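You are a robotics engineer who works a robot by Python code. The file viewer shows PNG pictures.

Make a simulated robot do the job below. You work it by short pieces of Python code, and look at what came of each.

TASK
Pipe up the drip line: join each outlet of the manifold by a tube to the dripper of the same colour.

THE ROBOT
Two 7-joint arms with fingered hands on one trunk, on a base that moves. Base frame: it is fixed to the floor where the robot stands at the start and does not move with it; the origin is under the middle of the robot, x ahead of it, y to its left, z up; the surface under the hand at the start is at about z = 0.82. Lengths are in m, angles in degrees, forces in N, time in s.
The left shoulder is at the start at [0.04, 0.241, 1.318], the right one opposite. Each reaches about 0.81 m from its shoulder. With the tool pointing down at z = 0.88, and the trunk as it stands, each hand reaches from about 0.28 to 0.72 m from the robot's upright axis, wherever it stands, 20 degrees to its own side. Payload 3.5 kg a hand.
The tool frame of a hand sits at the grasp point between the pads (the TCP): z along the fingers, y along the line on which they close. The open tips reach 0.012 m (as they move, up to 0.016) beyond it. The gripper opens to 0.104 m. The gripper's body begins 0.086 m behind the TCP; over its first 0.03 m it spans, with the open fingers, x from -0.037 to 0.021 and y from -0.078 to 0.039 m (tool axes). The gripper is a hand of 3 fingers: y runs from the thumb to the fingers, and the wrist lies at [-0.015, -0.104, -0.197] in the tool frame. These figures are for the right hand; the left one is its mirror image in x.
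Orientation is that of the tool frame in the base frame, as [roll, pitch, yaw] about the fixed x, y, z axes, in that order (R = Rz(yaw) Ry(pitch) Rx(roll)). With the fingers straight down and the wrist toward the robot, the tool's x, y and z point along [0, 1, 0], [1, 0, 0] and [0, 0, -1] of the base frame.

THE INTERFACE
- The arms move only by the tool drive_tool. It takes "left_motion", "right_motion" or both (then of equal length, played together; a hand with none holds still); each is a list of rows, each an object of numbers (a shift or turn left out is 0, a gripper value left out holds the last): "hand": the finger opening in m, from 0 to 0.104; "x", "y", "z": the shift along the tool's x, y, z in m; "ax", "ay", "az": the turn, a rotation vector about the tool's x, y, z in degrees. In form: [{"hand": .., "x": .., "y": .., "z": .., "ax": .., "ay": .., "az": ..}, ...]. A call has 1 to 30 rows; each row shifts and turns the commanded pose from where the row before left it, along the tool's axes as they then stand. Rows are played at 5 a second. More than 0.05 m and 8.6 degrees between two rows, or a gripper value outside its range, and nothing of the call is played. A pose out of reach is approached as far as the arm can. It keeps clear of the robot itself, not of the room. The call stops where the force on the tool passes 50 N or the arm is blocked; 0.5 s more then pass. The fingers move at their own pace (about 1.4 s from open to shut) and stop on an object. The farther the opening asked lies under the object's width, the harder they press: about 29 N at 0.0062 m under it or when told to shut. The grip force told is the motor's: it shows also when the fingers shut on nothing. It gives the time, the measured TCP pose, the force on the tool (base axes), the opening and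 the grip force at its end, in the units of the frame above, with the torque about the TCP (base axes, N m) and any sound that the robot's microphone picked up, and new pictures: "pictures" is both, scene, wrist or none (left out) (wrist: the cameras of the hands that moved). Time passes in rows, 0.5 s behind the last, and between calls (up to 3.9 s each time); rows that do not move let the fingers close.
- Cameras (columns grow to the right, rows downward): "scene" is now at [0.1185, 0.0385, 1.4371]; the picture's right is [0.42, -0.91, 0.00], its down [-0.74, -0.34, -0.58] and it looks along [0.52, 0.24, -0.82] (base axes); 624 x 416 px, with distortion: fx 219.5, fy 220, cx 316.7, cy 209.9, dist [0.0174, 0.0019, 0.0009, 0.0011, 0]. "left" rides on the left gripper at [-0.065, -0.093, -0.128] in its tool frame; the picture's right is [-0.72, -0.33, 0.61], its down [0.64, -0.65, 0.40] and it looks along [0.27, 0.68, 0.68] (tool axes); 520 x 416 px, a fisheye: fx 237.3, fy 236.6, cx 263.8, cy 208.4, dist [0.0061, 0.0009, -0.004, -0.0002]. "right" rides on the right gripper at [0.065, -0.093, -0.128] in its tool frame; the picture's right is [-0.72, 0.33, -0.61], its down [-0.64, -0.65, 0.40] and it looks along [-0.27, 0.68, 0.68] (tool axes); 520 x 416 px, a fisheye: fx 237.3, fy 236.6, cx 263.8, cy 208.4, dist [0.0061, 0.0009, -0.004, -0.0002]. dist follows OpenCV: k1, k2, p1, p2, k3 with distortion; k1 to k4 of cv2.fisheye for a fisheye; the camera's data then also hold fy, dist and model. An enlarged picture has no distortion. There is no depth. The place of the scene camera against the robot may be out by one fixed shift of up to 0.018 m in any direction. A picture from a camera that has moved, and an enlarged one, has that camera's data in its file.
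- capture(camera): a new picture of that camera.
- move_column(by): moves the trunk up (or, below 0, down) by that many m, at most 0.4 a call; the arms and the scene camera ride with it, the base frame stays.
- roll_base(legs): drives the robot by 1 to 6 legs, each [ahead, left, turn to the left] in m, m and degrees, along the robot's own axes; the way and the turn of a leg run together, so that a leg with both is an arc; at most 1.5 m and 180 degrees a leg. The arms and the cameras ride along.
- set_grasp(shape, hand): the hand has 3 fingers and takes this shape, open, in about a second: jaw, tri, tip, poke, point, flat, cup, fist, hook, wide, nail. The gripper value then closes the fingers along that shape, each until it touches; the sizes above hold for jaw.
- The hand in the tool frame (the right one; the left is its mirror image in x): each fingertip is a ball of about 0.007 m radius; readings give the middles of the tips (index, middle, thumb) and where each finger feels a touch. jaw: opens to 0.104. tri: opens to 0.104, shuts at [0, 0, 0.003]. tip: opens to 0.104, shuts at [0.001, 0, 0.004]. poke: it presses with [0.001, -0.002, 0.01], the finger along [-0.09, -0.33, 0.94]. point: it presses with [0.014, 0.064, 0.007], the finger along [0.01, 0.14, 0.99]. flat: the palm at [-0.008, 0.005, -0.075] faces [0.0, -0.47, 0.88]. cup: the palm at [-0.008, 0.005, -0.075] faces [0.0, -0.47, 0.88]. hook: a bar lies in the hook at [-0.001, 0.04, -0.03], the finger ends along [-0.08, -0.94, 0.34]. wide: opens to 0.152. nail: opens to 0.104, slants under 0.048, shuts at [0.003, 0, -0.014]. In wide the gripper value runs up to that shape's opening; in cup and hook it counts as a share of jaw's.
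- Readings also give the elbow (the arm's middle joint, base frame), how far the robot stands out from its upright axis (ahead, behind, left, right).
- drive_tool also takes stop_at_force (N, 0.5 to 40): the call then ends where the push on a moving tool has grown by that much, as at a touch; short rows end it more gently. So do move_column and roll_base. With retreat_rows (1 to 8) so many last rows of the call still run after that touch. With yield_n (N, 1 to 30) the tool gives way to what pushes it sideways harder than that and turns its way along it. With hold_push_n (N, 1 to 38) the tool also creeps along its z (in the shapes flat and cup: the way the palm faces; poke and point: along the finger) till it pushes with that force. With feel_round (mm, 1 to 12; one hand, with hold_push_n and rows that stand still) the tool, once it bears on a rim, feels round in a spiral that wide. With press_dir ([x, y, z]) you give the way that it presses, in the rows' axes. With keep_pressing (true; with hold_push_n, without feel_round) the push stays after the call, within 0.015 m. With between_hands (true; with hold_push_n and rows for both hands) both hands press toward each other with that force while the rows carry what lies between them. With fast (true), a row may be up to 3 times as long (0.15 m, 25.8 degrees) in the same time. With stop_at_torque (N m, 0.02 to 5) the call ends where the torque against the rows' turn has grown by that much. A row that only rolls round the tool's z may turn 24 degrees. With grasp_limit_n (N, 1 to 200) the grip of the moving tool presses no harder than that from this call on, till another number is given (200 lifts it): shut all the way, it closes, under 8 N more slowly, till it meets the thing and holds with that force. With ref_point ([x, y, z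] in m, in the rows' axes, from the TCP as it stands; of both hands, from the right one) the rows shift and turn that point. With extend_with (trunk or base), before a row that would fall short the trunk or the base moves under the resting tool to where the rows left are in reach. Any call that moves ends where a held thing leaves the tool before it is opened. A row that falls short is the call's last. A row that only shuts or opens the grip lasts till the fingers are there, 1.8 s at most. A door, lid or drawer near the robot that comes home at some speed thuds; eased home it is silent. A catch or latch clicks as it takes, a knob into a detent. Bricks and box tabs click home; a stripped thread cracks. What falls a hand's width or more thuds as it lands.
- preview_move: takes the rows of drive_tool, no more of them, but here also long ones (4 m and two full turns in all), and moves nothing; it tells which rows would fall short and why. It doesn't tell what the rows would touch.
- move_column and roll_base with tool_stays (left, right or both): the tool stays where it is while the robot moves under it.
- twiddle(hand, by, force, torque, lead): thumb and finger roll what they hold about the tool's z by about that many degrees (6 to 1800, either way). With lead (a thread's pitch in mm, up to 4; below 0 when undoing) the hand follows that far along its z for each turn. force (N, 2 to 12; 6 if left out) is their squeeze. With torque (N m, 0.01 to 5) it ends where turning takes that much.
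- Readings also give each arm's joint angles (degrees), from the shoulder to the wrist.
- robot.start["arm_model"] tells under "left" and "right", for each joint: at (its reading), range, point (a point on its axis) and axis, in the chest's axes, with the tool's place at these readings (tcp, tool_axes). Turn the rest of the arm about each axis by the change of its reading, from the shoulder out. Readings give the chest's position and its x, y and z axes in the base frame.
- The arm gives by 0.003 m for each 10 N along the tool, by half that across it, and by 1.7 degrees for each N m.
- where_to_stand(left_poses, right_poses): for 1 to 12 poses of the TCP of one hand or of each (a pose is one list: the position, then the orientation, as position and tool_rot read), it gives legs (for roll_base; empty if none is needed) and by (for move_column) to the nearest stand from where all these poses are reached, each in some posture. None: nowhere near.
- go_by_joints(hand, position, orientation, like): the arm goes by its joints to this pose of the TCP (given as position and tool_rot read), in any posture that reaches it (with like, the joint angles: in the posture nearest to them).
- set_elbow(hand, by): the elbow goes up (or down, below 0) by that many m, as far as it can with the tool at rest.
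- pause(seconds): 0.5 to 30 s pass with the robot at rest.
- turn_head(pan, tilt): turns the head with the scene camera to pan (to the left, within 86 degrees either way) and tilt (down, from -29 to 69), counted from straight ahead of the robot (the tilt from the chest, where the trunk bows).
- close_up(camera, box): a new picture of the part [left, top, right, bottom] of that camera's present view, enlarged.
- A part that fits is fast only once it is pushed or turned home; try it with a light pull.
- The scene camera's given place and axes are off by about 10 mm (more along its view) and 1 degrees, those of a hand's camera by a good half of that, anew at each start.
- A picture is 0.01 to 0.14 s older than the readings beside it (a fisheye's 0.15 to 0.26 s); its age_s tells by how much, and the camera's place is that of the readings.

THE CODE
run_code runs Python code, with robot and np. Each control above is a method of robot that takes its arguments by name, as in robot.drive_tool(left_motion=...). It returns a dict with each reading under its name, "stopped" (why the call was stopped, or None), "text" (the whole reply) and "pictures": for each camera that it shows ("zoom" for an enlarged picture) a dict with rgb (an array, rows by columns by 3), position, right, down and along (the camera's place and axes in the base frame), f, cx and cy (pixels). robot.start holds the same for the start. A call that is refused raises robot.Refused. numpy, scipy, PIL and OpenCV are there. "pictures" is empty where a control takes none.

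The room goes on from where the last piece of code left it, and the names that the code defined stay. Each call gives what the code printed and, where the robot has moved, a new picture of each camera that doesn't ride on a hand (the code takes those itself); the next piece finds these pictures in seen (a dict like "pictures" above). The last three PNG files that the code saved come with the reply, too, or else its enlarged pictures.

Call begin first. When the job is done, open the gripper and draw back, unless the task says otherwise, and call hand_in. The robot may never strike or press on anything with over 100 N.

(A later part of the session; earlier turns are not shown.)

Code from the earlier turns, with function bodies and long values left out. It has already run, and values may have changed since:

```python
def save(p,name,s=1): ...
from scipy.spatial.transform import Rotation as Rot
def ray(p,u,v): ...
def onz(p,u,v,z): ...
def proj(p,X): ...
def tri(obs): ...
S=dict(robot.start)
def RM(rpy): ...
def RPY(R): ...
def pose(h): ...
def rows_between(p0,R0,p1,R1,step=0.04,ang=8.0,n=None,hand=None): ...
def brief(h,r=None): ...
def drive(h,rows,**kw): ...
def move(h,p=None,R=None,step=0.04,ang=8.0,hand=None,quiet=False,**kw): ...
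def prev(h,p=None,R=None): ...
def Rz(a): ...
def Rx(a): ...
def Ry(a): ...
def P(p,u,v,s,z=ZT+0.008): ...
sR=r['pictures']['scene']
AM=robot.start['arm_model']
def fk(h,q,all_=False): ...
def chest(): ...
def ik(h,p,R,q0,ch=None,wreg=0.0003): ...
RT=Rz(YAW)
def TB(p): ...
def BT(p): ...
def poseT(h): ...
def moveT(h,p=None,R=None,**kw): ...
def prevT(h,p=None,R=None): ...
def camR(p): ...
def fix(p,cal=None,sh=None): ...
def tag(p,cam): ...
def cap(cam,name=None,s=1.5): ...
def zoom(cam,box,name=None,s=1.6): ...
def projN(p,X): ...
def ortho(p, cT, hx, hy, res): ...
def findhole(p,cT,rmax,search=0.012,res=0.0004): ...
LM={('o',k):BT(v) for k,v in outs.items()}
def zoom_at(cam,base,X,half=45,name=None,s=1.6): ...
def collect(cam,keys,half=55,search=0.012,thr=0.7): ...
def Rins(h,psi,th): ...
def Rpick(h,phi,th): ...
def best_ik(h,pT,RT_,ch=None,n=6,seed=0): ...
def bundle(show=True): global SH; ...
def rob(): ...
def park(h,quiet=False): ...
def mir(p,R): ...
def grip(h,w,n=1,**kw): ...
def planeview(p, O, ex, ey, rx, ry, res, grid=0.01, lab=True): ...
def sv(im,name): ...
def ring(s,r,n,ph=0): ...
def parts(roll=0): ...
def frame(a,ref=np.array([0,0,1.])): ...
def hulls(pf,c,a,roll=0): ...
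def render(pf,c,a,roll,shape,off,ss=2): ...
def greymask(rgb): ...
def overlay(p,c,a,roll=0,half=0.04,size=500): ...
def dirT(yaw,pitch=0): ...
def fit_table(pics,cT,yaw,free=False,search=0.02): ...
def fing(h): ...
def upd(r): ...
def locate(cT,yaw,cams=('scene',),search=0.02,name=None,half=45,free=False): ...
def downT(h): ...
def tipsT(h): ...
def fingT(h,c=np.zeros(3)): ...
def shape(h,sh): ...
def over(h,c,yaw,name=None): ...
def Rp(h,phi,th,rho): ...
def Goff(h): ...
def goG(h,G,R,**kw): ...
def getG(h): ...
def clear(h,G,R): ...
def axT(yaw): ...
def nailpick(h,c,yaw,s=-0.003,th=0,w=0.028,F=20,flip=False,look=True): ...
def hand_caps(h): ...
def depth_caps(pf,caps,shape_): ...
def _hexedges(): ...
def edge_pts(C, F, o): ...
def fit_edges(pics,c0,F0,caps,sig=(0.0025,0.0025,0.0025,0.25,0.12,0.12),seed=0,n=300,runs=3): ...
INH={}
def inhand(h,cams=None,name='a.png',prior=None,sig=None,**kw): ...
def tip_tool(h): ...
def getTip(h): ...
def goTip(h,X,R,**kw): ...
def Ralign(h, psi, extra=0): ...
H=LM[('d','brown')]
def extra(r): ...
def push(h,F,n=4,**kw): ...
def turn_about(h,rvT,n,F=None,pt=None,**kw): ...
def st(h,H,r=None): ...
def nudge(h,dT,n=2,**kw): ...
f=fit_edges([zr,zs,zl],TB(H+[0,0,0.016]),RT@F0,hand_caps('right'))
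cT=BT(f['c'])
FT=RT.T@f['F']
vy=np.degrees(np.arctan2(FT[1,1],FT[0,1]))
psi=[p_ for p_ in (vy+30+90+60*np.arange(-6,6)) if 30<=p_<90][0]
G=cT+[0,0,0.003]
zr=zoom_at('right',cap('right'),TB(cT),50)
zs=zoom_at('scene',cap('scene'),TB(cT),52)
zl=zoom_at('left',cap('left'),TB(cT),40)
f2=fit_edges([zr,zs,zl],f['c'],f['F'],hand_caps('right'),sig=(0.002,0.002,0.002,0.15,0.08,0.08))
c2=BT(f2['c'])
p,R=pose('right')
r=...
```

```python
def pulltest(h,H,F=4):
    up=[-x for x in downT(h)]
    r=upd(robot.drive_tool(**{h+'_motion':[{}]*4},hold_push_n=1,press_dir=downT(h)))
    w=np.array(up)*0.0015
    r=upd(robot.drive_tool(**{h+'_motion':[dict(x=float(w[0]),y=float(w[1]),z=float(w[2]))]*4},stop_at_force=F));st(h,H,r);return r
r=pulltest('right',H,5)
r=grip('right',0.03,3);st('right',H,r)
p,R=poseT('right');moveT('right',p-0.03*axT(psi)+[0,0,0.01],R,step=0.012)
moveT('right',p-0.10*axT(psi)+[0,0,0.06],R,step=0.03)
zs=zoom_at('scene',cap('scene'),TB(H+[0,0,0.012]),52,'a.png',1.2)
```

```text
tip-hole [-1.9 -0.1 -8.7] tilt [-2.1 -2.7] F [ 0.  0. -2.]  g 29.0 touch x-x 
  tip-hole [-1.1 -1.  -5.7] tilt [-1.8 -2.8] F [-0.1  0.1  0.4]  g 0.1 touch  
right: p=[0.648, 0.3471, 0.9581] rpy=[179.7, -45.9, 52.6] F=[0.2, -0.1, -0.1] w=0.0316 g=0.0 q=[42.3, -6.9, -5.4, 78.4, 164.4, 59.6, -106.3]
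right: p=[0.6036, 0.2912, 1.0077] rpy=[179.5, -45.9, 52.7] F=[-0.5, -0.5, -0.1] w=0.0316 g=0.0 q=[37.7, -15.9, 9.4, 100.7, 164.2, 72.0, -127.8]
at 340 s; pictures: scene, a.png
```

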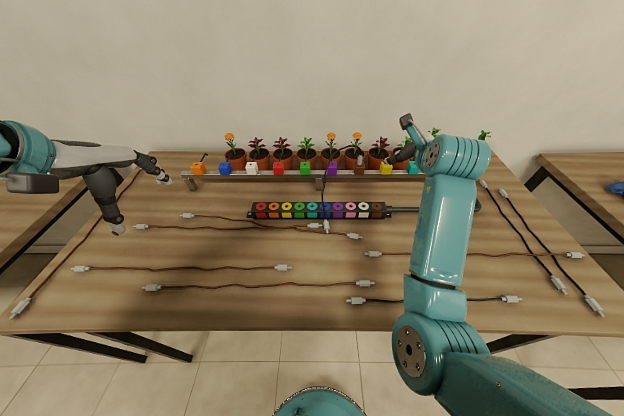

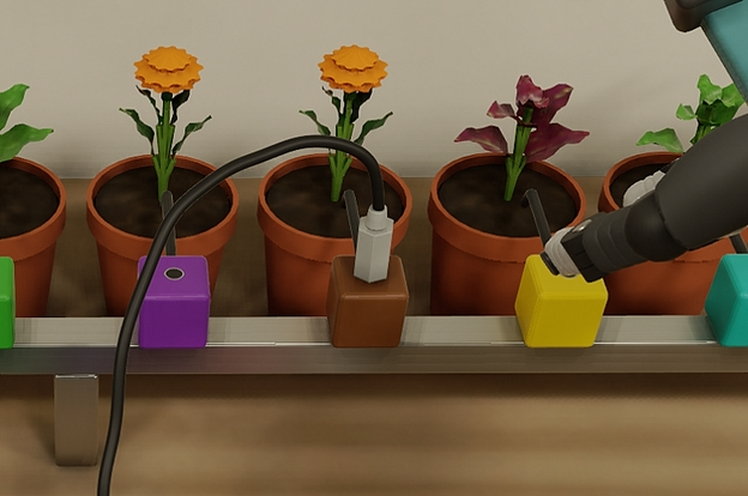

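```python
def Fdown(yaw):
    b=axT(yaw);a=np.array([0,0,-1.]);return RT@np.array([a,b,np.cross(a,b)]).T
def seat(key,cams=('scene',),name='a.png',dz=0.013,caps=None):
    H=LM[key];pics=[zoom_at(cam,cap(cam),TB(H+[0,0,0.014]),52 if cam=='scene' else 40) for cam in cams]
    caps=hand_caps('right')+hand_caps('left')
    fs=[fit_edges(pics,TB(H+[0,0,dz]),Fdown(y),caps,sig=(0.003,0.0012,0.0012,0.2,0.05,0.05),runs=2) for y in(0,20,40)]
    f=max(fs,key=lambda f:f['scores'][0]);c=BT(f['c']);a=BT(f['F'][:,0]);v=BT(f['F'][:,1])
    f['cT']=c;f['vy']=np.degrees(np.arctan2(v[1],v[0]))
    print(key,'centre-hole',((c-H)*1000).round(1),'gap %.1f'%((c-H)[2]*1000-12),'tilt',np.degrees(a[:2]).round(1),'vertex %.0f'%f['vy'],[q['scores'][0] for q in fs])
    if name: sv(f['img'],name)
    return f
f=seat(('d','brown'),('scene','left'))
```

```text
('d', 'brown') centre-hole [-0.2  0.7 13.8] gap 1.8 tilt [-1.  -2.6] vertex 46 [0.51, 0.495, 0.514]
at 340 s; pictures: a.png
```

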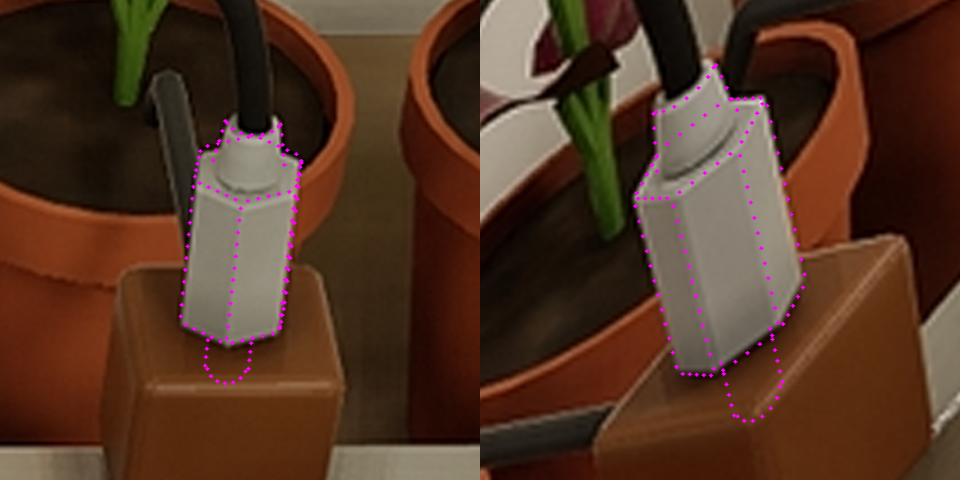

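```python
def ik_scan(h,pT,R,ch,n=14,seed=1):
    rng=np.random.default_rng(seed);rg=np.array(AM[h]['range']);out=[]
    for i in range(n):
        q0=np.array([rng.uniform(10,70),rng.uniform(0,70),rng.uniform(-90,10),90,rng.uniform(-70,70),-50,rng.uniform(40,150)])
        q,e,a=ik(h,TB(pT),RT@R,q0,ch)
        if e<0.002 and a<1 and q[5]<0:
            c,C=ch;el=BT(c+C@fk(h,q,True)[2][3]);mg=min(np.min(np.minimum(q-rg[:,0],rg[:,1]-q)),-q[5])
            out.append((round(float(mg)),q.round(0).astype(int).tolist(),el.round(2).tolist()))
    return sorted(out,reverse=True)[:1]
c_,C_=chest();cT_=BT(c_);print(cT_)
for dz in(0,0.1):
  for psi in(20,35):
    for dy in(-0.15,0,0.15,0.3):   # target to the right of the right shoulder by dy
        R=Rins('right',psi,10);Y=cT_[1]-0.24-dy
        print(dz,psi,dy,'outlet',ik_scan('right',np.array([0.617,Y,0.882])+0.015*R[:,2],R,(c_+TB([-0.02*dz/0.1,0,dz]),C_),n=6),'drip',ik_scan('right',np.array([0.731,Y,0.946])+0.015*R[:,2],R,(c_+TB([-0.02*dz/0.1,0,dz]),C_),n=6))
```

```text
[0.0401 0.3529 1.221 ]
0 20 -0.15 outlet [(2, [24, -6, -30, 69, -79, -48, 170], [0.17, 0.16, 0.94])] drip [(1, [46, -17, -9, 43, -90, -36, 171], [0.26, 0.21, 1.02])]
0 20 0 outlet [(18, [15, -2, -5, 82, -70, -24, 154], [0.13, 0.13, 0.92])] drip [(20, [39, 0, -8, 60, -63, -27, 152], [0.25, 0.12, 0.98])]
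0 20 0.15 outlet [(8, [18, 2, 20, 78, 15, -8, 66], [0.15, 0.09, 0.93])] drip [(14, [41, 16, -6, 54, -44, -14, 146], [0.25, 0.03, 1.0])]
0 20 0.3 outlet [] drip []
0 35 -0.15 outlet [(12, [19, -2, -24, 77, -70, -27, 160], [0.15, 0.13, 0.93])] drip [(15, [43, -6, -21, 53, -63, -24, 157], [0.26, 0.15, 0.99])]
0 35 0 outlet [(13, [15, 11, -10, 83, -43, -13, 140], [0.13, 0.06, 0.93])] drip [(14, [43, 18, -31, 61, -41, -19, 158], [0.25, 0.03, 1.0])]
0 35 0.15 outlet [] drip [(8, [44, 22, -8, 47, 89, -8, 17], [0.25, 0.0, 1.01])]
0 35 0.3 outlet [] drip []
0.1 20 -0.15 outlet [] drip []
0.1 20 0 outlet [] drip []
0.1 20 0.15 outlet [] drip []
0.1 20 0.3 outlet [] drip []
0.1 35 -0.15 outlet [] drip []
0.1 35 0 outlet [] drip []
0.1 35 0.15 outlet [] drip []
0.1 35 0.3 outlet [] drip []
at 340 s; pictures: none, as the robot has not moved
```

```python
psi=44;R=Rins('right',psi,45);G=f['cT']+[0,0,0.003]
goG('right',G-0.03*axT(psi)+[0,0,0.005],R,step=0.03,hand=0.03)
goG('right',G,R,step=0.008,stop_at_force=4)
r=grip('right',0.0,3,grasp_limit_n=8);r=grip('right',0.0,3,grasp_limit_n=200);fingT('right',f['cT'])
p,Rb=pose('right');INH['right']=(Rb.T@(f['c']-p),Rb.T@f['F']);st('right',H,r)
up=[-x for x in downT('right')]
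for F in(2,4):
    r=upd(robot.drive_tool(right_motion=[{}]*6,hold_push_n=F,press_dir=up));st('right',H,r)
    if (getTip('right')-H)[2]>-0.006: break
g=seat(('d','brown'),('scene','left'))
for F in(6,14,16):
    r=push('right',F,5);st('right',H,r)
g=seat(('d','brown'),('scene','left'),'b.png')
```

```text
right: p=[0.6494, 0.3428, 0.951] rpy=[180.0, -45.0, 55.7] F=[-0.1, 0.2, 0.2] w=0.0316 g=0.0 q=[43.1, -14.9, 8.3, 77.6, 163.6, 56.7, -123.2]
right: p=[0.6666, 0.3686, 0.9471] rpy=[179.9, -45.1, 56.2] F=[0.4, 0.6, 0.1] w=0.0316 g=0.0 q=[47.2, -11.7, 1.8, 67.8, 163.8, 53.1, -114.5]
  w 0.0077 g 29.5 F [1.0, 0.2, -0.1] | idx [8.9, -7.8, 4.7] [5.7, -5.5, 3.7] | mid  None | th [-7.5, 6.3, 5.2] [-4.6, 4.2, 5.4]
  tip-hole [ -0.6  -0.4 -10.2] tilt [-1.  -2.6] F [ 1.  -0.  -0.1]  g 29.5 touch x-x 
  tip-hole [-0.6 -0.8 -9.9] tilt [-1.1 -2.8] F [ 1.6 -0.  -3.1]  g 29.1 touch x-x 
  tip-hole [-0.6 -0.7 -9.7] tilt [-1.1 -2.8] F [ 1.5 -0.3 -4.8]  g 29.8 touch x-x 
('d', 'brown') centre-hole [-0.4  0.2 12.7] gap 0.7 tilt [ 0.4 -2.2] vertex -10 [0.37, 0.346, 0.37]
  tip-hole [  0.   -2.1 -12.1] tilt [-0.3 -2.7] F [ 0.6 -1.6  6.4]  lever mm [1. 2.] g 28.7 touch x-x 
  tip-hole [  0.   -2.5 -14.1] tilt [ 0.2 -2.7] F [-0.2 -2.  13.5]  lever mm [7. 2.] g 29.0 touch x-x 
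  tip-hole [  0.   -2.6 -14.4] tilt [ 0.4 -2.6] F [-1.  -1.6 16.3]  lever mm [7. 0.] g 28.6 touch x-x 
('d', 'brown') centre-hole [ 0.7 -0.3 11.9] gap -0.1 tilt [-1.2 -0.2] vertex 43 [0.368, 0.36, 0.375]
at 352 s; pictures: scene, a.png, b.png
```

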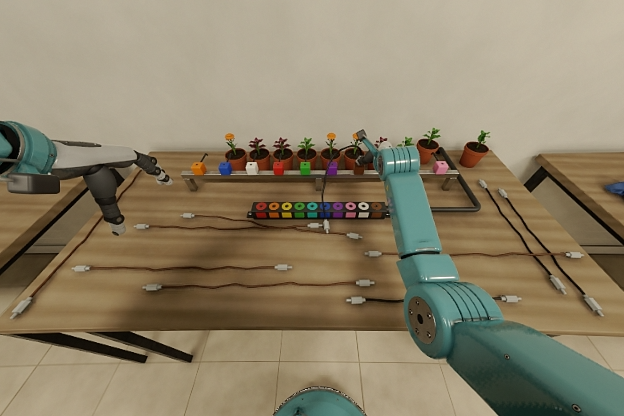

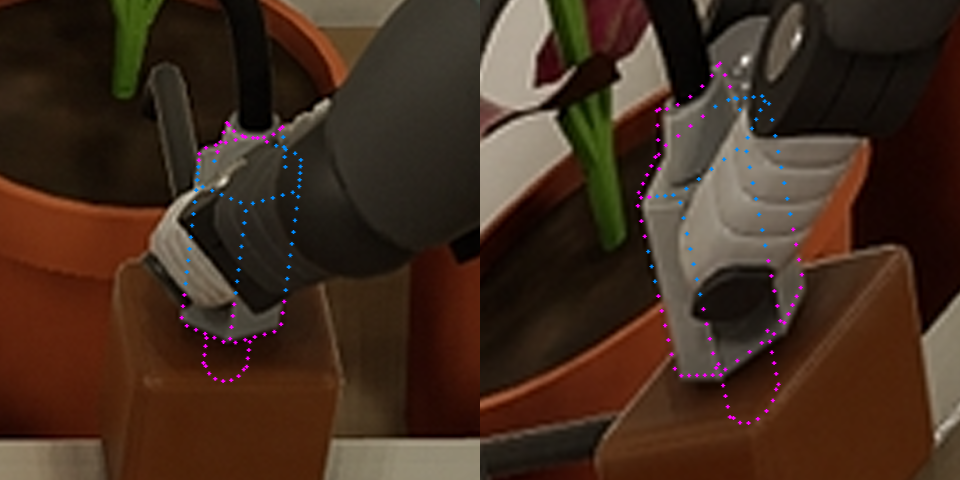

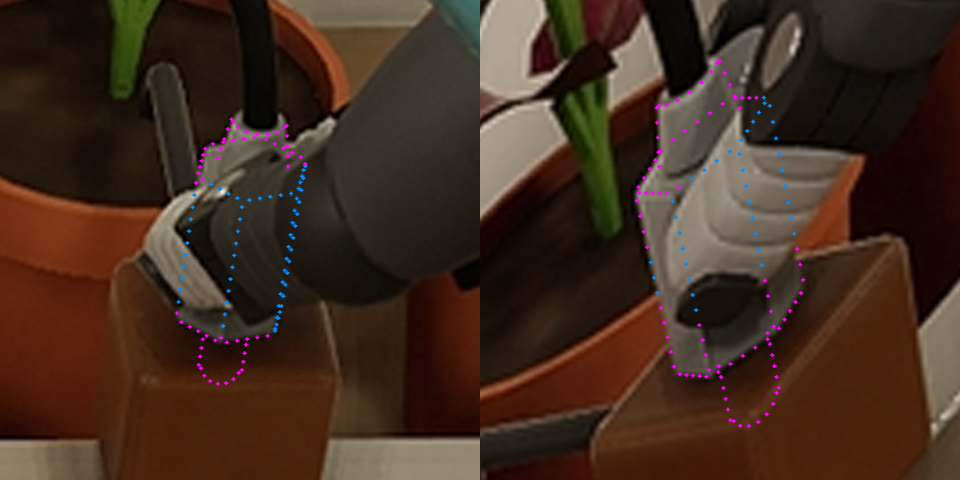

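```python
r=push('right',3,5);r=grip('right',0.03,3)
p,R=poseT('right');moveT('right',p-0.03*axT(psi)+[0,0,0.008],R,step=0.012,quiet=True)
moveT('right',p-0.10*axT(psi)+[0,0,0.06],R,step=0.03,quiet=True)
moveT('right',[0.55,0.05,1.13],Rins('right',60,40))
def byjoints(h,pT,R,like,check=True):
    q,e_,a_=ik(h,TB(pT),RT@R,np.array(like,float));q0=np.array(S[h+'_joint angles']);c,C=chest()
    P_=np.array([BT(c+C@fk(h,q0+(q-q0)*t)[0]) for t in np.linspace(0,1,11)]);print('ik',q.round(0),round(e_,4),'path min',P_.min(0).round(2),'max',P_.max(0).round(2))
    try:
        r=upd(robot.go_by_joints(hand=h,position=[float(x) for x in TB(pT)],orientation=[float(x) for x in RPY(RT@R)],like=[float(x) for x in q]));brief(h,r);return r
    except robot.Refused as ex: print(ex)
byjoints('right',[0.50,0.03,1.10],Rins('right',70,70),[55,55,-40,115,50,-75,50])
g=seat(('d','brown'),('scene','left'))
zoom_at('scene',cap('scene'),TB([0.56,0.3,0.84]),90,'b.png',1.6)
```

```text
right: p=[0.634, 0.3199, 0.9726] rpy=[179.9, -45.0, 56.2] F=[0.7, 0.5, 0.0] w=0.033 g=0.0 q=[41.9, -19.1, 15.0, 86.5, 164.1, 61.7, -133.1]
ik [ 56.  68. -29. 120.  64. -83.  66.] 0.0 path min [0.5  0.03 0.97] max [0.72 0.21 1.38]
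right: p=[0.4824, 0.1343, 1.1013] rpy=[-179.8, -20.1, 81.7] F=[-0.6, -0.4, 0.8] w=0.0329 g=0.1 q=[55.7, 67.4, -27.8, 119.6, 63.4, -83.7, 65.7]
('d', 'brown') centre-hole [ 1.  -0.3 11. ] gap -1.0 tilt [-0.3 -1.2] vertex 45 [0.548, 0.536, 0.554]
at 363 s; pictures: scene, a.png, b.png
```

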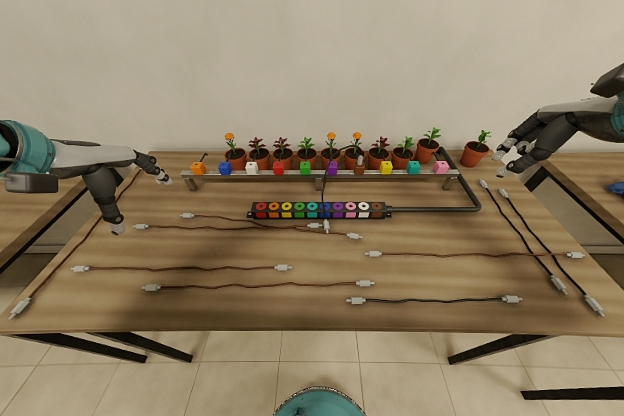

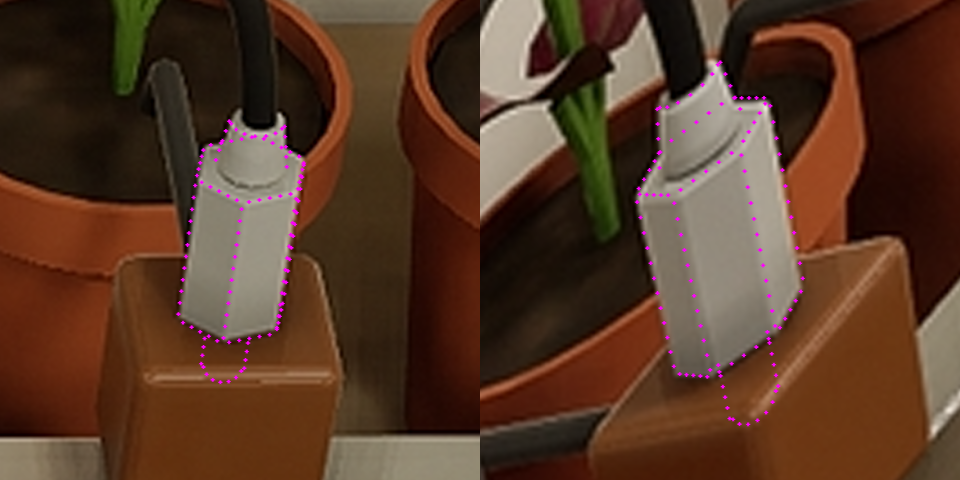

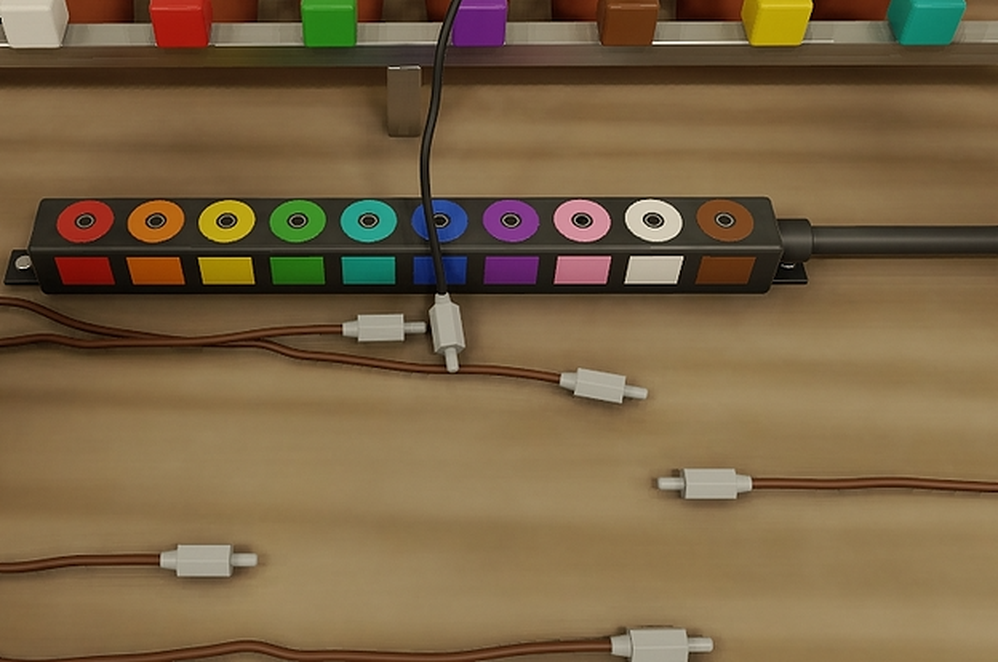

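```python
class Halt(Exception): pass
def move(h,p=None,R=None,step=0.04,ang=8.0,hand=None,quiet=False,strict=True,**kw):
    p0,R0=pose(h)
    p=p0 if p is None else np.array(p,float); R=R0 if R is None else R
    r=drive(h,rows_between(p0,R0,p,R,step,ang,hand=hand),**kw)
    if not quiet: brief(h,r)
    extra(r) if not(r['stopped'] and 'as much as was asked' in r['stopped']) else None
    e=np.linalg.norm(pose(h)[0]-p);ea=np.degrees(Rot.from_matrix(pose(h)[1].T@R).magnitude())
    if strict and (r['stopped'] and 'as much as was asked' not in r['stopped'] or not r['stopped'] and(e>0.008 or ea>4)):
        brief(h,r);raise Halt(f'{h} short by {e:.3f} m {ea:.1f} deg; {r["stopped"]}')
    return r
def base_to(Y,X=0.040):
    c,hd=rob();d=Rz(-hd)@np.array([X-c[0],Y-c[1],0])
    if abs(d[1])<0.02 and abs(d[0])<0.015: return
    r=upd(robot.roll_base(legs=[[float(d[0]),float(d[1]),float(-hd) if abs(hd)>0.7 else 0.]]));extra(r);print('base',rob())
    if r['stopped']: raise Halt(r['stopped'])
for nm,(u,v) in dict(a=(457,307),b=(157,270),c=(375,373)).items(): print(nm,BT(onz(sR,u/1.5,v/1.5,0.82)))
for nm,(u,v) in dict(a=(112,151),b=(0,276)).items(): print(nm,BT(onz(fix(cap('scene')),u,v,0.82)))
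base_to(0.52)
f=locate([0.567,0.87],90,name='b.png')
ok=nailpick('left',f['c'],f['yaw'],s=-0.005,th=10,F=22);print(ok)
if ok: g=inhand('left',name='c.png')
```

```text
a [ 0.1535 -0.5425  0.82  ]
b [ 0.9139 -0.5497  0.82  ]
c [ 0.2901 -0.3547  0.82  ]
a [0.9682 1.1958 0.82  ]
b [0.4318 1.1366 0.82  ]
base (array([0.0402, 0.521 , 1.2207]), np.float64(0.0814623647022259))
plug [0.5746 0.8687 0.8267] yaw 88.3 score 0.77
plug [0.5741 0.868  0.8267] yaw 89.6 score 0.64
  w 0.0277 g 0.1 F [-1.0, -0.4, 0.4] | idx [20.3, -5.0, 1.9] [16.0, -7.0, -6.4] | mid  None | th [-22.7, -4.9, 2.3] None
  w 0.0111 g 4.5 F [-0.6, 0.5, 3.2] | idx [11.5, -6.9, -0.3] [8.0, -6.3, -1.0] | mid  None | th [-14.9, -6.6, 2.1] [-9.6, -5.3, -0.0]
  w 0.0079 g 22.0 F [-0.3, 0.3, 0.0] | idx [9.5, -0.7, -0.6] [6.2, -0.3, -1.4] | mid  None | th [-13.7, -0.7, 0.4] [-9.3, -0.7, -2.3]
True
in hand c [  1.5414  -1.133  -12.1239] theta 6.2 side -1.9 tip [25.3877 -1.9121 -9.5259] | axisT [-0.0309  0.997   0.0712] tipT [0.5714 0.8913 0.8392] [0.344, 0.343, 0.303] [0.0, 0.1, 1.7]
at 380 s; pictures: scene, b.png, a.png, c.png
```

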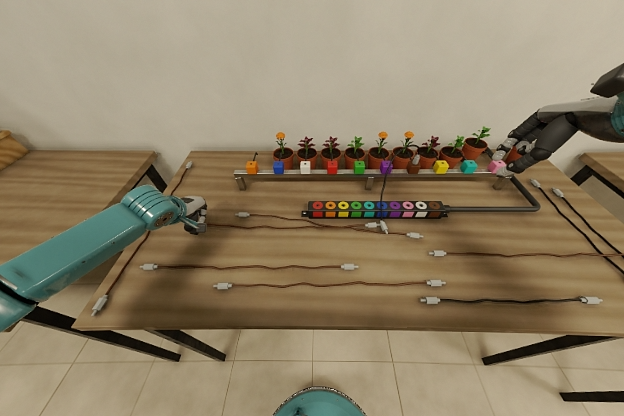

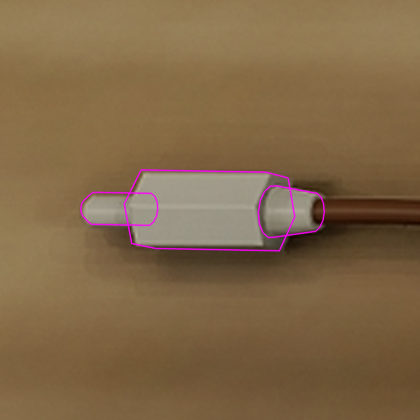

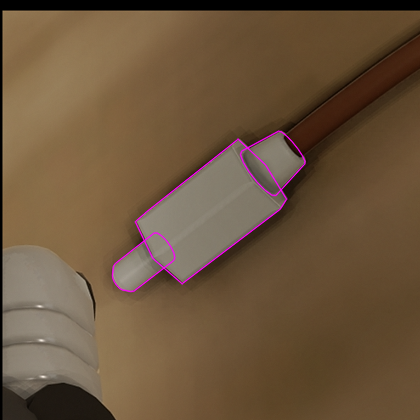

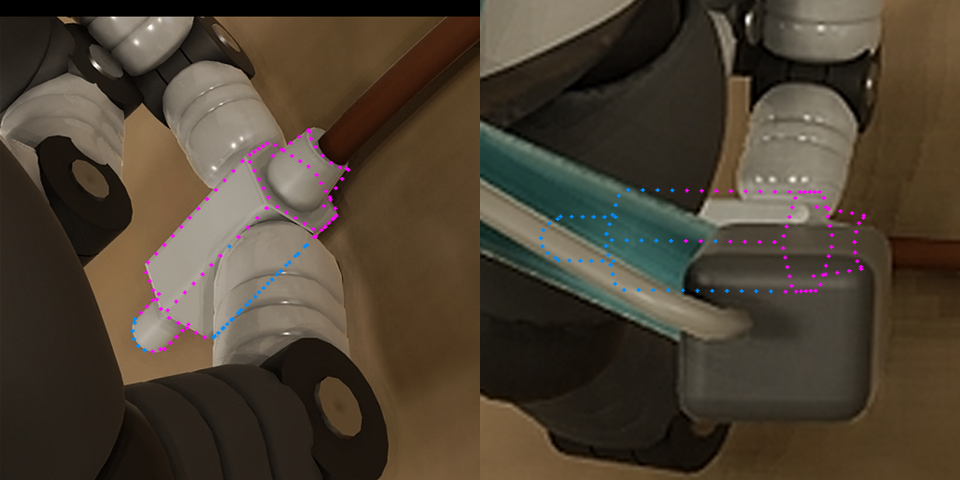

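```python
G=getG('left');R=poseT('left')[1]
goG('left',G+[0,-0.005,0.05],R,step=0.015,quiet=True)
goG('left',[0.55,0.81,1.02],Rins('left',-85,65),step=0.025,ang=6)
zoom_at('scene',cap('scene'),TB([0.57,0.5,0.84]),80,'b.png',1.6)
```

```text
left: p=[0.3718, 0.904, 1.0063] rpy=[179.9, 25.1, 106.8] F=[0.4, -0.7, 0.3] w=0.0069 g=22.1 q=[48.5, 58.1, -33.4, 104.1, 64.9, -63.8, 44.6]
at 383 s; pictures: scene, b.png
```

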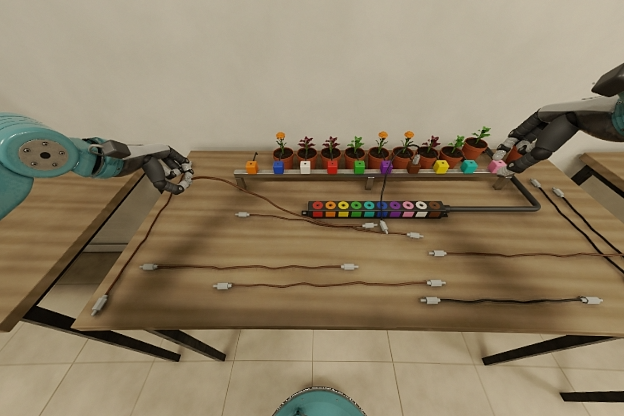

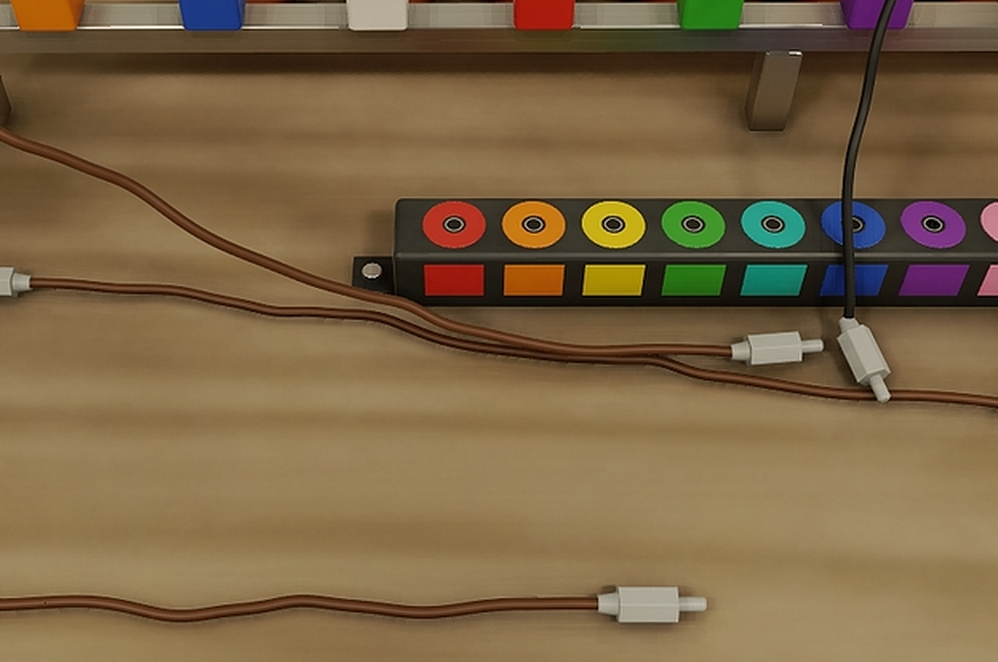

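```python
goG('left',[0.53,0.66,1.22],Rins('left',-65,35),step=0.025,ang=5)
goG('left',[0.52,0.64,1.36],Rins('left',-50,15),step=0.02,ang=5);upd(robot.pause(seconds=1.5));fingT('left',getG('left'))
r=upd(robot.turn_head(pan=10,tilt=30));save(r['pictures']['scene'],'a.png',1.5)
r=upd(robot.turn_head(pan=0,tilt=48))
```

```text
left: p=[0.387, 0.7482, 1.2094] rpy=[-179.6, 55.0, 127.4] F=[-0.5, -0.3, 0.3] w=0.0073 g=9.8 q=[65.9, 39.8, -30.5, 124.7, 47.2, -84.9, 100.9]
left: p=[0.385, 0.7265, 1.3542] rpy=[179.7, 75.2, 141.6] F=[0.0, -0.2, -0.3] w=0.0073 g=10.0 q=[82.0, 27.5, -31.0, 125.5, 31.8, -98.4, 122.3]
  w 0.0073 g 9.8 F [0.3, -0.6, 0.5] | idx [8.4, 5.2, 0.8] [7.1, -1.2, -1.1] | mid  None | th [-10.7, -8.5, 0.7] [-4.4, -9.1, 1.2]
at 393 s; pictures: scene, a.png
```

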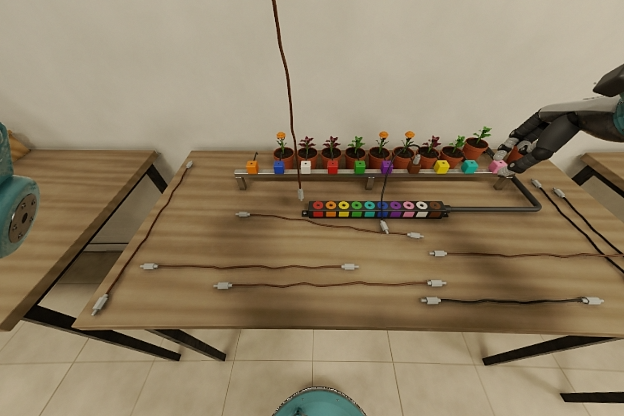

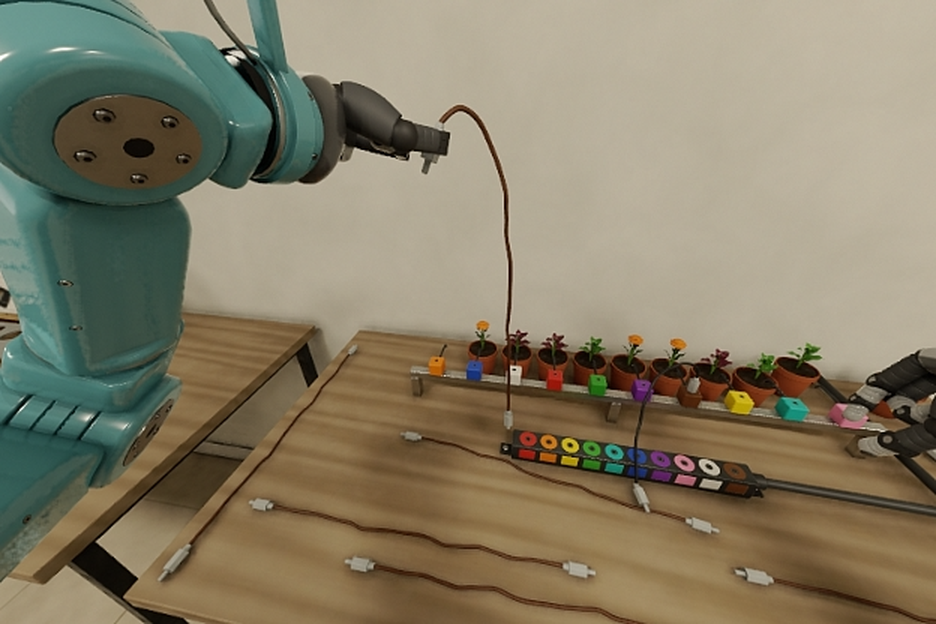

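```python
g=inhand('left',cams=('left',),prior=INH['left'],name='b.png')
goG('left',[0.47,0.62,1.30],Rins('left',-50,15),step=0.01,quiet=True);upd(robot.pause(seconds=1.5))
goG('left',[0.47,0.60,1.255],Rins('left',-50,15),step=0.008,quiet=True)
goG('left',[0.49,0.52,1.17],Rins('left',-45,15),step=0.012);fingT('left',getG('left'))
```

```text
in hand c [ 4.4908 -2.8531 -9.8562] theta -16.0 side -3.0 tip [ 27.5337  -4.0946 -16.4507] | axisT [-0.3652  0.3606 -0.8582] tipT [0.5099 0.6452 1.3318] [0.524, 0.524, 0.524] [0.0, 0.0, 0.0]
left: p=[0.3835, 0.6028, 1.1649] rpy=[178.6, 75.1, 145.9] F=[0.7, 0.2, 0.1] w=0.0073 g=9.9 q=[63.1, 15.0, -64.6, 130.5, -10.7, -101.4, 140.7]
  w 0.0073 g 9.9 F [0.7, 0.2, 0.1] | idx [7.5, 4.8, 2.4] [6.9, -0.6, -0.5] | mid  None | th [-9.8, -11.5, -0.1] [-4.2, -9.2, -0.4]
at 401 s; pictures: scene, b.png
```

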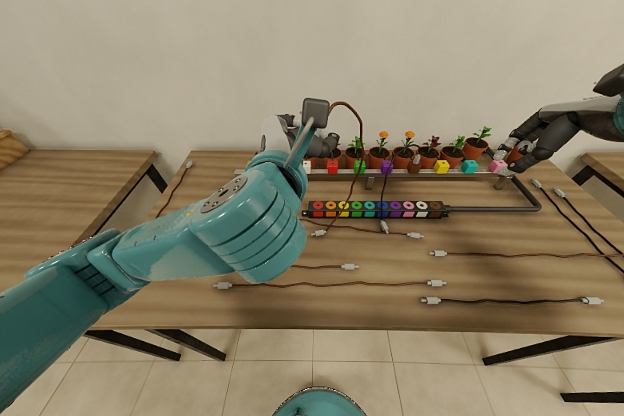

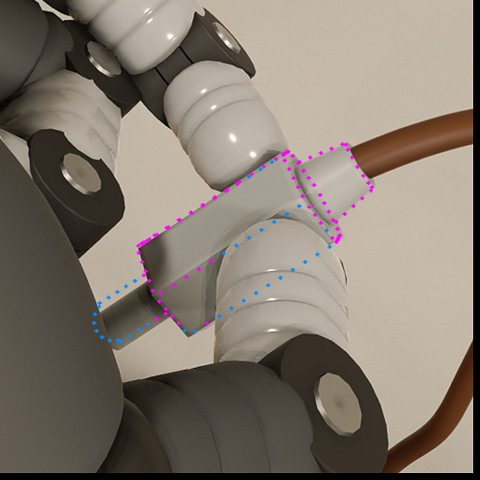

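```python
def base_to(Y,X=0.040,stay=None):
    c,hd=rob();d=Rz(-hd)@np.array([X-c[0],Y-c[1],0])
    if abs(d[1])<0.02 and abs(d[0])<0.015: return
    kw=dict(tool_stays=stay) if stay else {}
    r=upd(robot.roll_base(legs=[[float(d[0]),float(d[1]),float(-hd) if abs(hd)>0.7 else 0.]],**kw));extra(r);print('base',rob())
    if r['stopped']: raise Halt(r['stopped'])
base_to(0.30,stay='left');brief('left')
goG('left',[0.50,0.42,1.08],Rins('left',-35,15),step=0.015)
base_to(0.15);brief('left')
base_to(-0.02,stay='left');brief('left')
H=LM[('o','white')]
goG('left',[0.58,0.23,0.96],Rins('left',-25,10),step=0.015);fingT('left',getG('left'));print(BT(S['left_elbow']))
upd(robot.turn_head(pan=20,tilt=48))
g=inhand('left',prior=INH['left'],name='b.png')
```

```text
>> cut short: leg 1
base (array([0.0396, 0.4038, 1.2201]), np.float64(0.07702867503377853))
left: p=[0.3811, 0.6056, 1.1654] rpy=[179.0, 75.1, 146.3] F=[0.9, -0.2, -0.2] w=0.0073 g=9.8 q=[56.5, 40.5, -52.3, 143.2, 1.6, -89.3, 141.6]
left: p=[0.4136, 0.5092, 1.073] rpy=[-179.0, 74.8, 157.6] F=[-0.3, -0.4, -0.1] w=0.0073 g=10.2 q=[47.6, 14.4, -67.6, 123.0, -29.8, -96.6, 144.0]
base (array([0.0408, 0.1489, 1.2194]), np.float64(-0.011212534798838547))
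left: p=[0.4677, 0.2615, 1.0724] rpy=[180.0, 75.2, 157.0] F=[0.3, -0.3, 0.0] w=0.0072 g=10.4 q=[47.5, 14.4, -67.9, 122.8, -30.7, -96.6, 144.5]
base (array([ 0.0385, -0.0173,  1.22  ]), np.float64(-0.09945696525885772))
left: p=[0.4663, 0.2633, 1.0737] rpy=[-179.6, 75.2, 157.3] F=[-0.3, 0.2, 0.8] w=0.0073 g=10.0 q=[38.7, 49.5, -53.3, 138.7, -16.7, -79.7, 151.8]
left: p=[0.5341, 0.3421, 0.9562] rpy=[-179.7, 79.9, 167.0] F=[0.1, -1.2, 0.3] w=0.0077 g=9.2 q=[15.7, 26.9, -27.5, 106.2, -40.4, -47.8, 151.9]
  w 0.0077 g 9.2 F [0.1, -1.2, 0.3] | idx [4.7, 8.6, 0.6] [7.0, 2.7, -3.3] | mid  None | th [-5.4, -13.4, 1.0] [0.5, -10.3, 0.2]
[0.1305 0.3485 0.9507]
in hand c [  6.1085  -4.7995 -13.7516] theta -16.2 side -3.3 tip [ 29.1201  -6.1956 -20.4236] | axisT [-0.4249  0.1347 -0.8952] tipT [0.569  0.2295 0.9315] [0.456, 0.455, 0.454] [0.0, 0.0, 0.1]
at 416 s; pictures: scene, b.png
```

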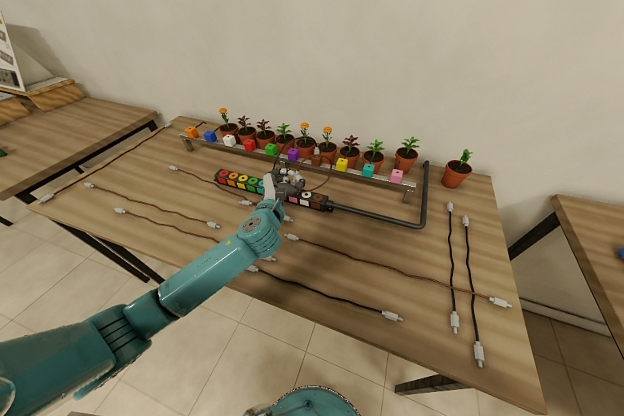

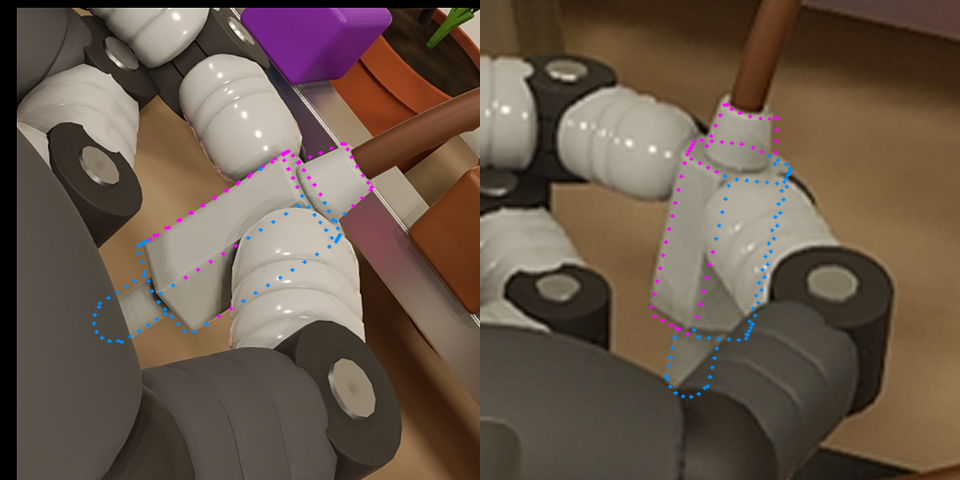

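```python
zoom_at('scene',cap('scene'),TB([0.58,0.28,0.88]),85,'a.png',1.7)
cap('left','b.png');cap('right','c.png')
```

```text
at 416 s; pictures: a.png, b.png, c.png
```

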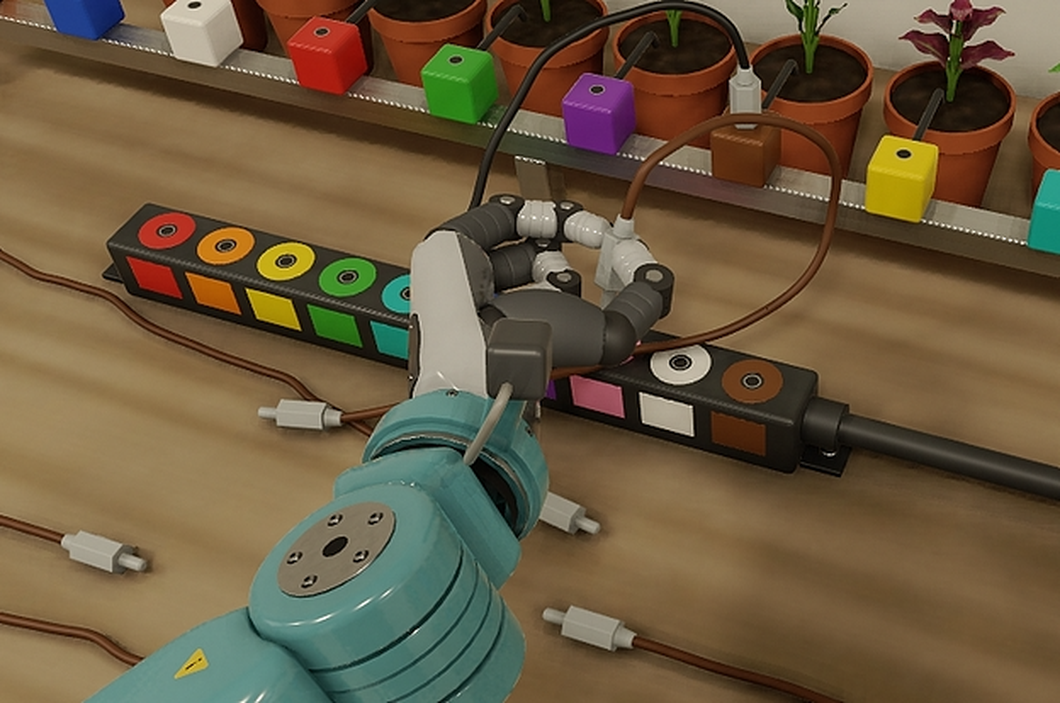

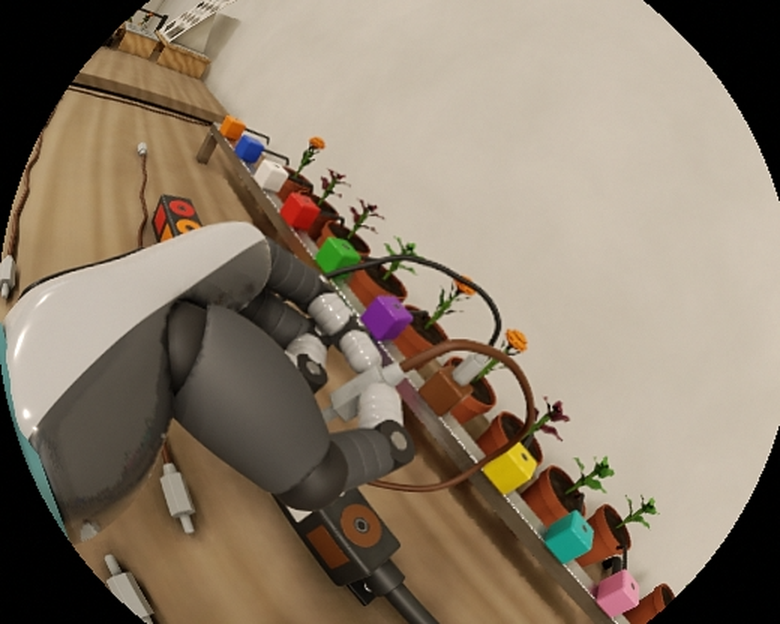

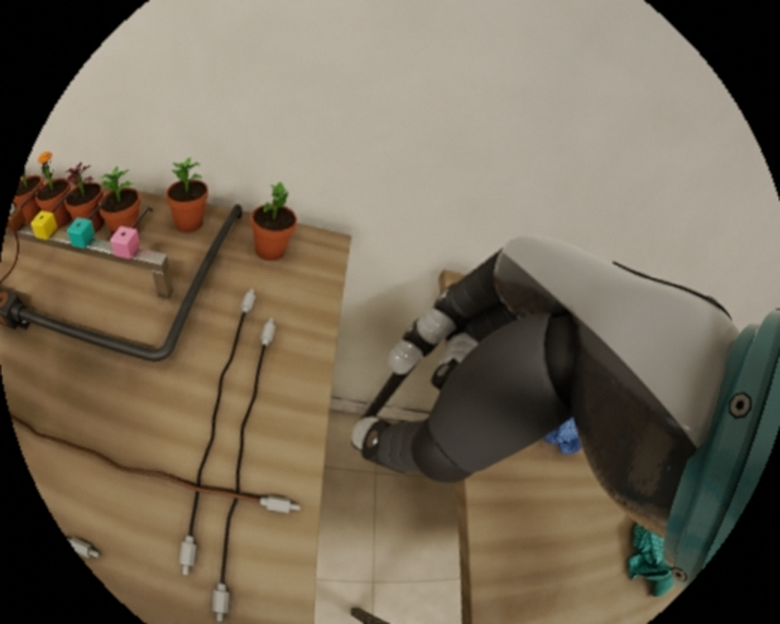

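```python
goG('left',[0.50,0.25,1.06],Rins('left',-30,15),step=0.015,quiet=True)
base_to(0.32);brief('left')
goG('left',[0.52,0.72,1.08],Rins('left',-45,15),step=0.015);fingT('left',getG('left'))
upd(robot.turn_head(pan=15,tilt=48))
zoom_at('scene',cap('scene'),TB([0.55,0.52,0.9]),130,'a.png',1.7)
```

```text
base (array([0.0393, 0.3246, 1.2198]), np.float64(0.07702867503377853))
left: p=[0.3782, 0.6767, 1.0525] rpy=[-179.7, 75.4, 162.8] F=[-0.4, -0.6, 0.8] w=0.0072 g=9.9 q=[9.5, 45.3, -20.6, 137.4, -17.0, -64.9, 139.6]
left: p=[0.3707, 0.8055, 1.0743] rpy=[179.9, 75.2, 146.9] F=[0.0, -0.1, -0.9] w=0.0072 g=9.7 q=[-19.2, 73.9, 15.0, 117.8, 11.0, -17.4, 143.6]
  w 0.0072 g 9.7 F [0.0, -0.1, -0.9] | idx [7.4, 6.5, 0.6] [6.8, -0.3, -1.9] | mid  None | th [-9.2, -10.8, 0.7] [-2.7, -9.4, -0.4]
at 424 s; pictures: scene, a.png
```

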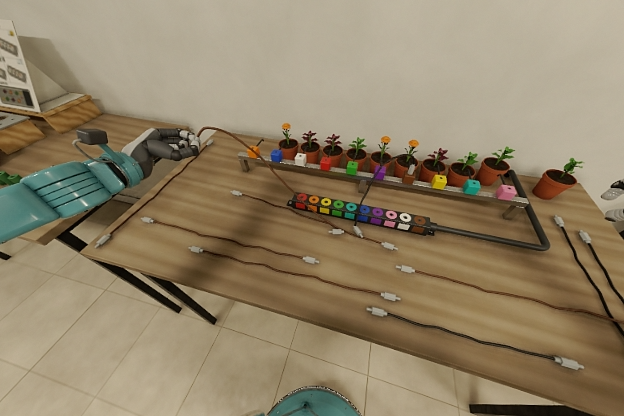

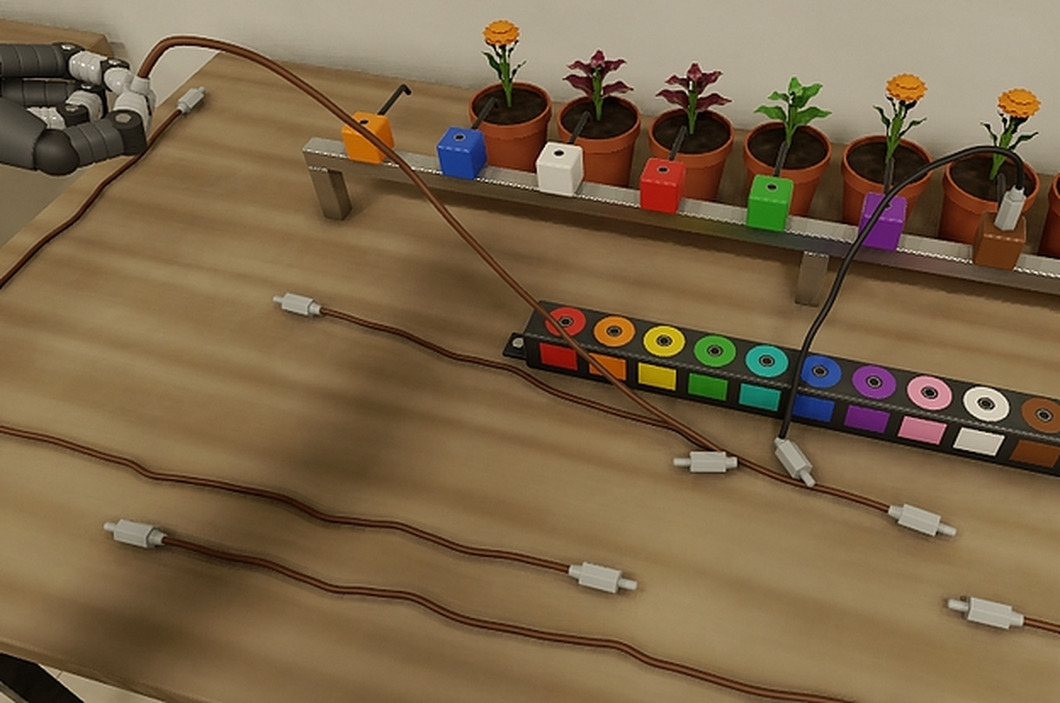

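```python
base_to(0.45)
goG('left',[0.44,0.90,1.04],Rins('left',-45,15),step=0.01,quiet=True)
zoom_at('scene',cap('scene'),TB([0.52,0.47,0.83]),90,'a.png',1.3)
base_to(0.32)
H=LM[('d','white')];R=Ralign('left',-25,11);print(np.degrees(np.arcsin(-R[2,2])))
goTip('left',H+[-0.06,0.03,0.06],R,step=0.02,quiet=True)
goTip('left',H+[0,0,0.015],R,step=0.015,stop_at_force=4);upd(robot.pause(seconds=0.5));print(BT(S['left_elbow']))
g=inhand('left',prior=INH['left'],name='b.png');st('left',H)
```

```text
base (array([0.0418, 0.454 , 1.2193]), np.float64(0.05446185929865344))
base (array([0.0401, 0.3144, 1.2184]), np.float64(0.09636896533906025))
-5.141419944630404
left: p=[0.6199, 0.6983, 0.9739] rpy=[29.8, 83.8, 16.7] F=[-0.1, 0.0, -0.5] w=0.0074 g=10.3 q=[45.7, -14.9, 32.2, 49.8, -36.5, 15.4, 96.4]
[0.2634 0.4951 1.0027]
in hand c [  7.7978  -1.0513 -12.0452] theta -19.8 side -6.1 tip [ 30.2498  -3.6095 -20.13  ] | axisT [-0.2476  0.0577 -0.9672] tipT [0.7349 0.5598 0.9416] [0.436, 0.435, 0.435] [0.0, 0.1, 0.1]
  tip-hole [ 1.2  2.5 15.3] tilt [-14.2   3.3] F [1.  0.2 0.3]  g 9.9 touch x-x
at 437 s; pictures: scene, a.png, b.png
```

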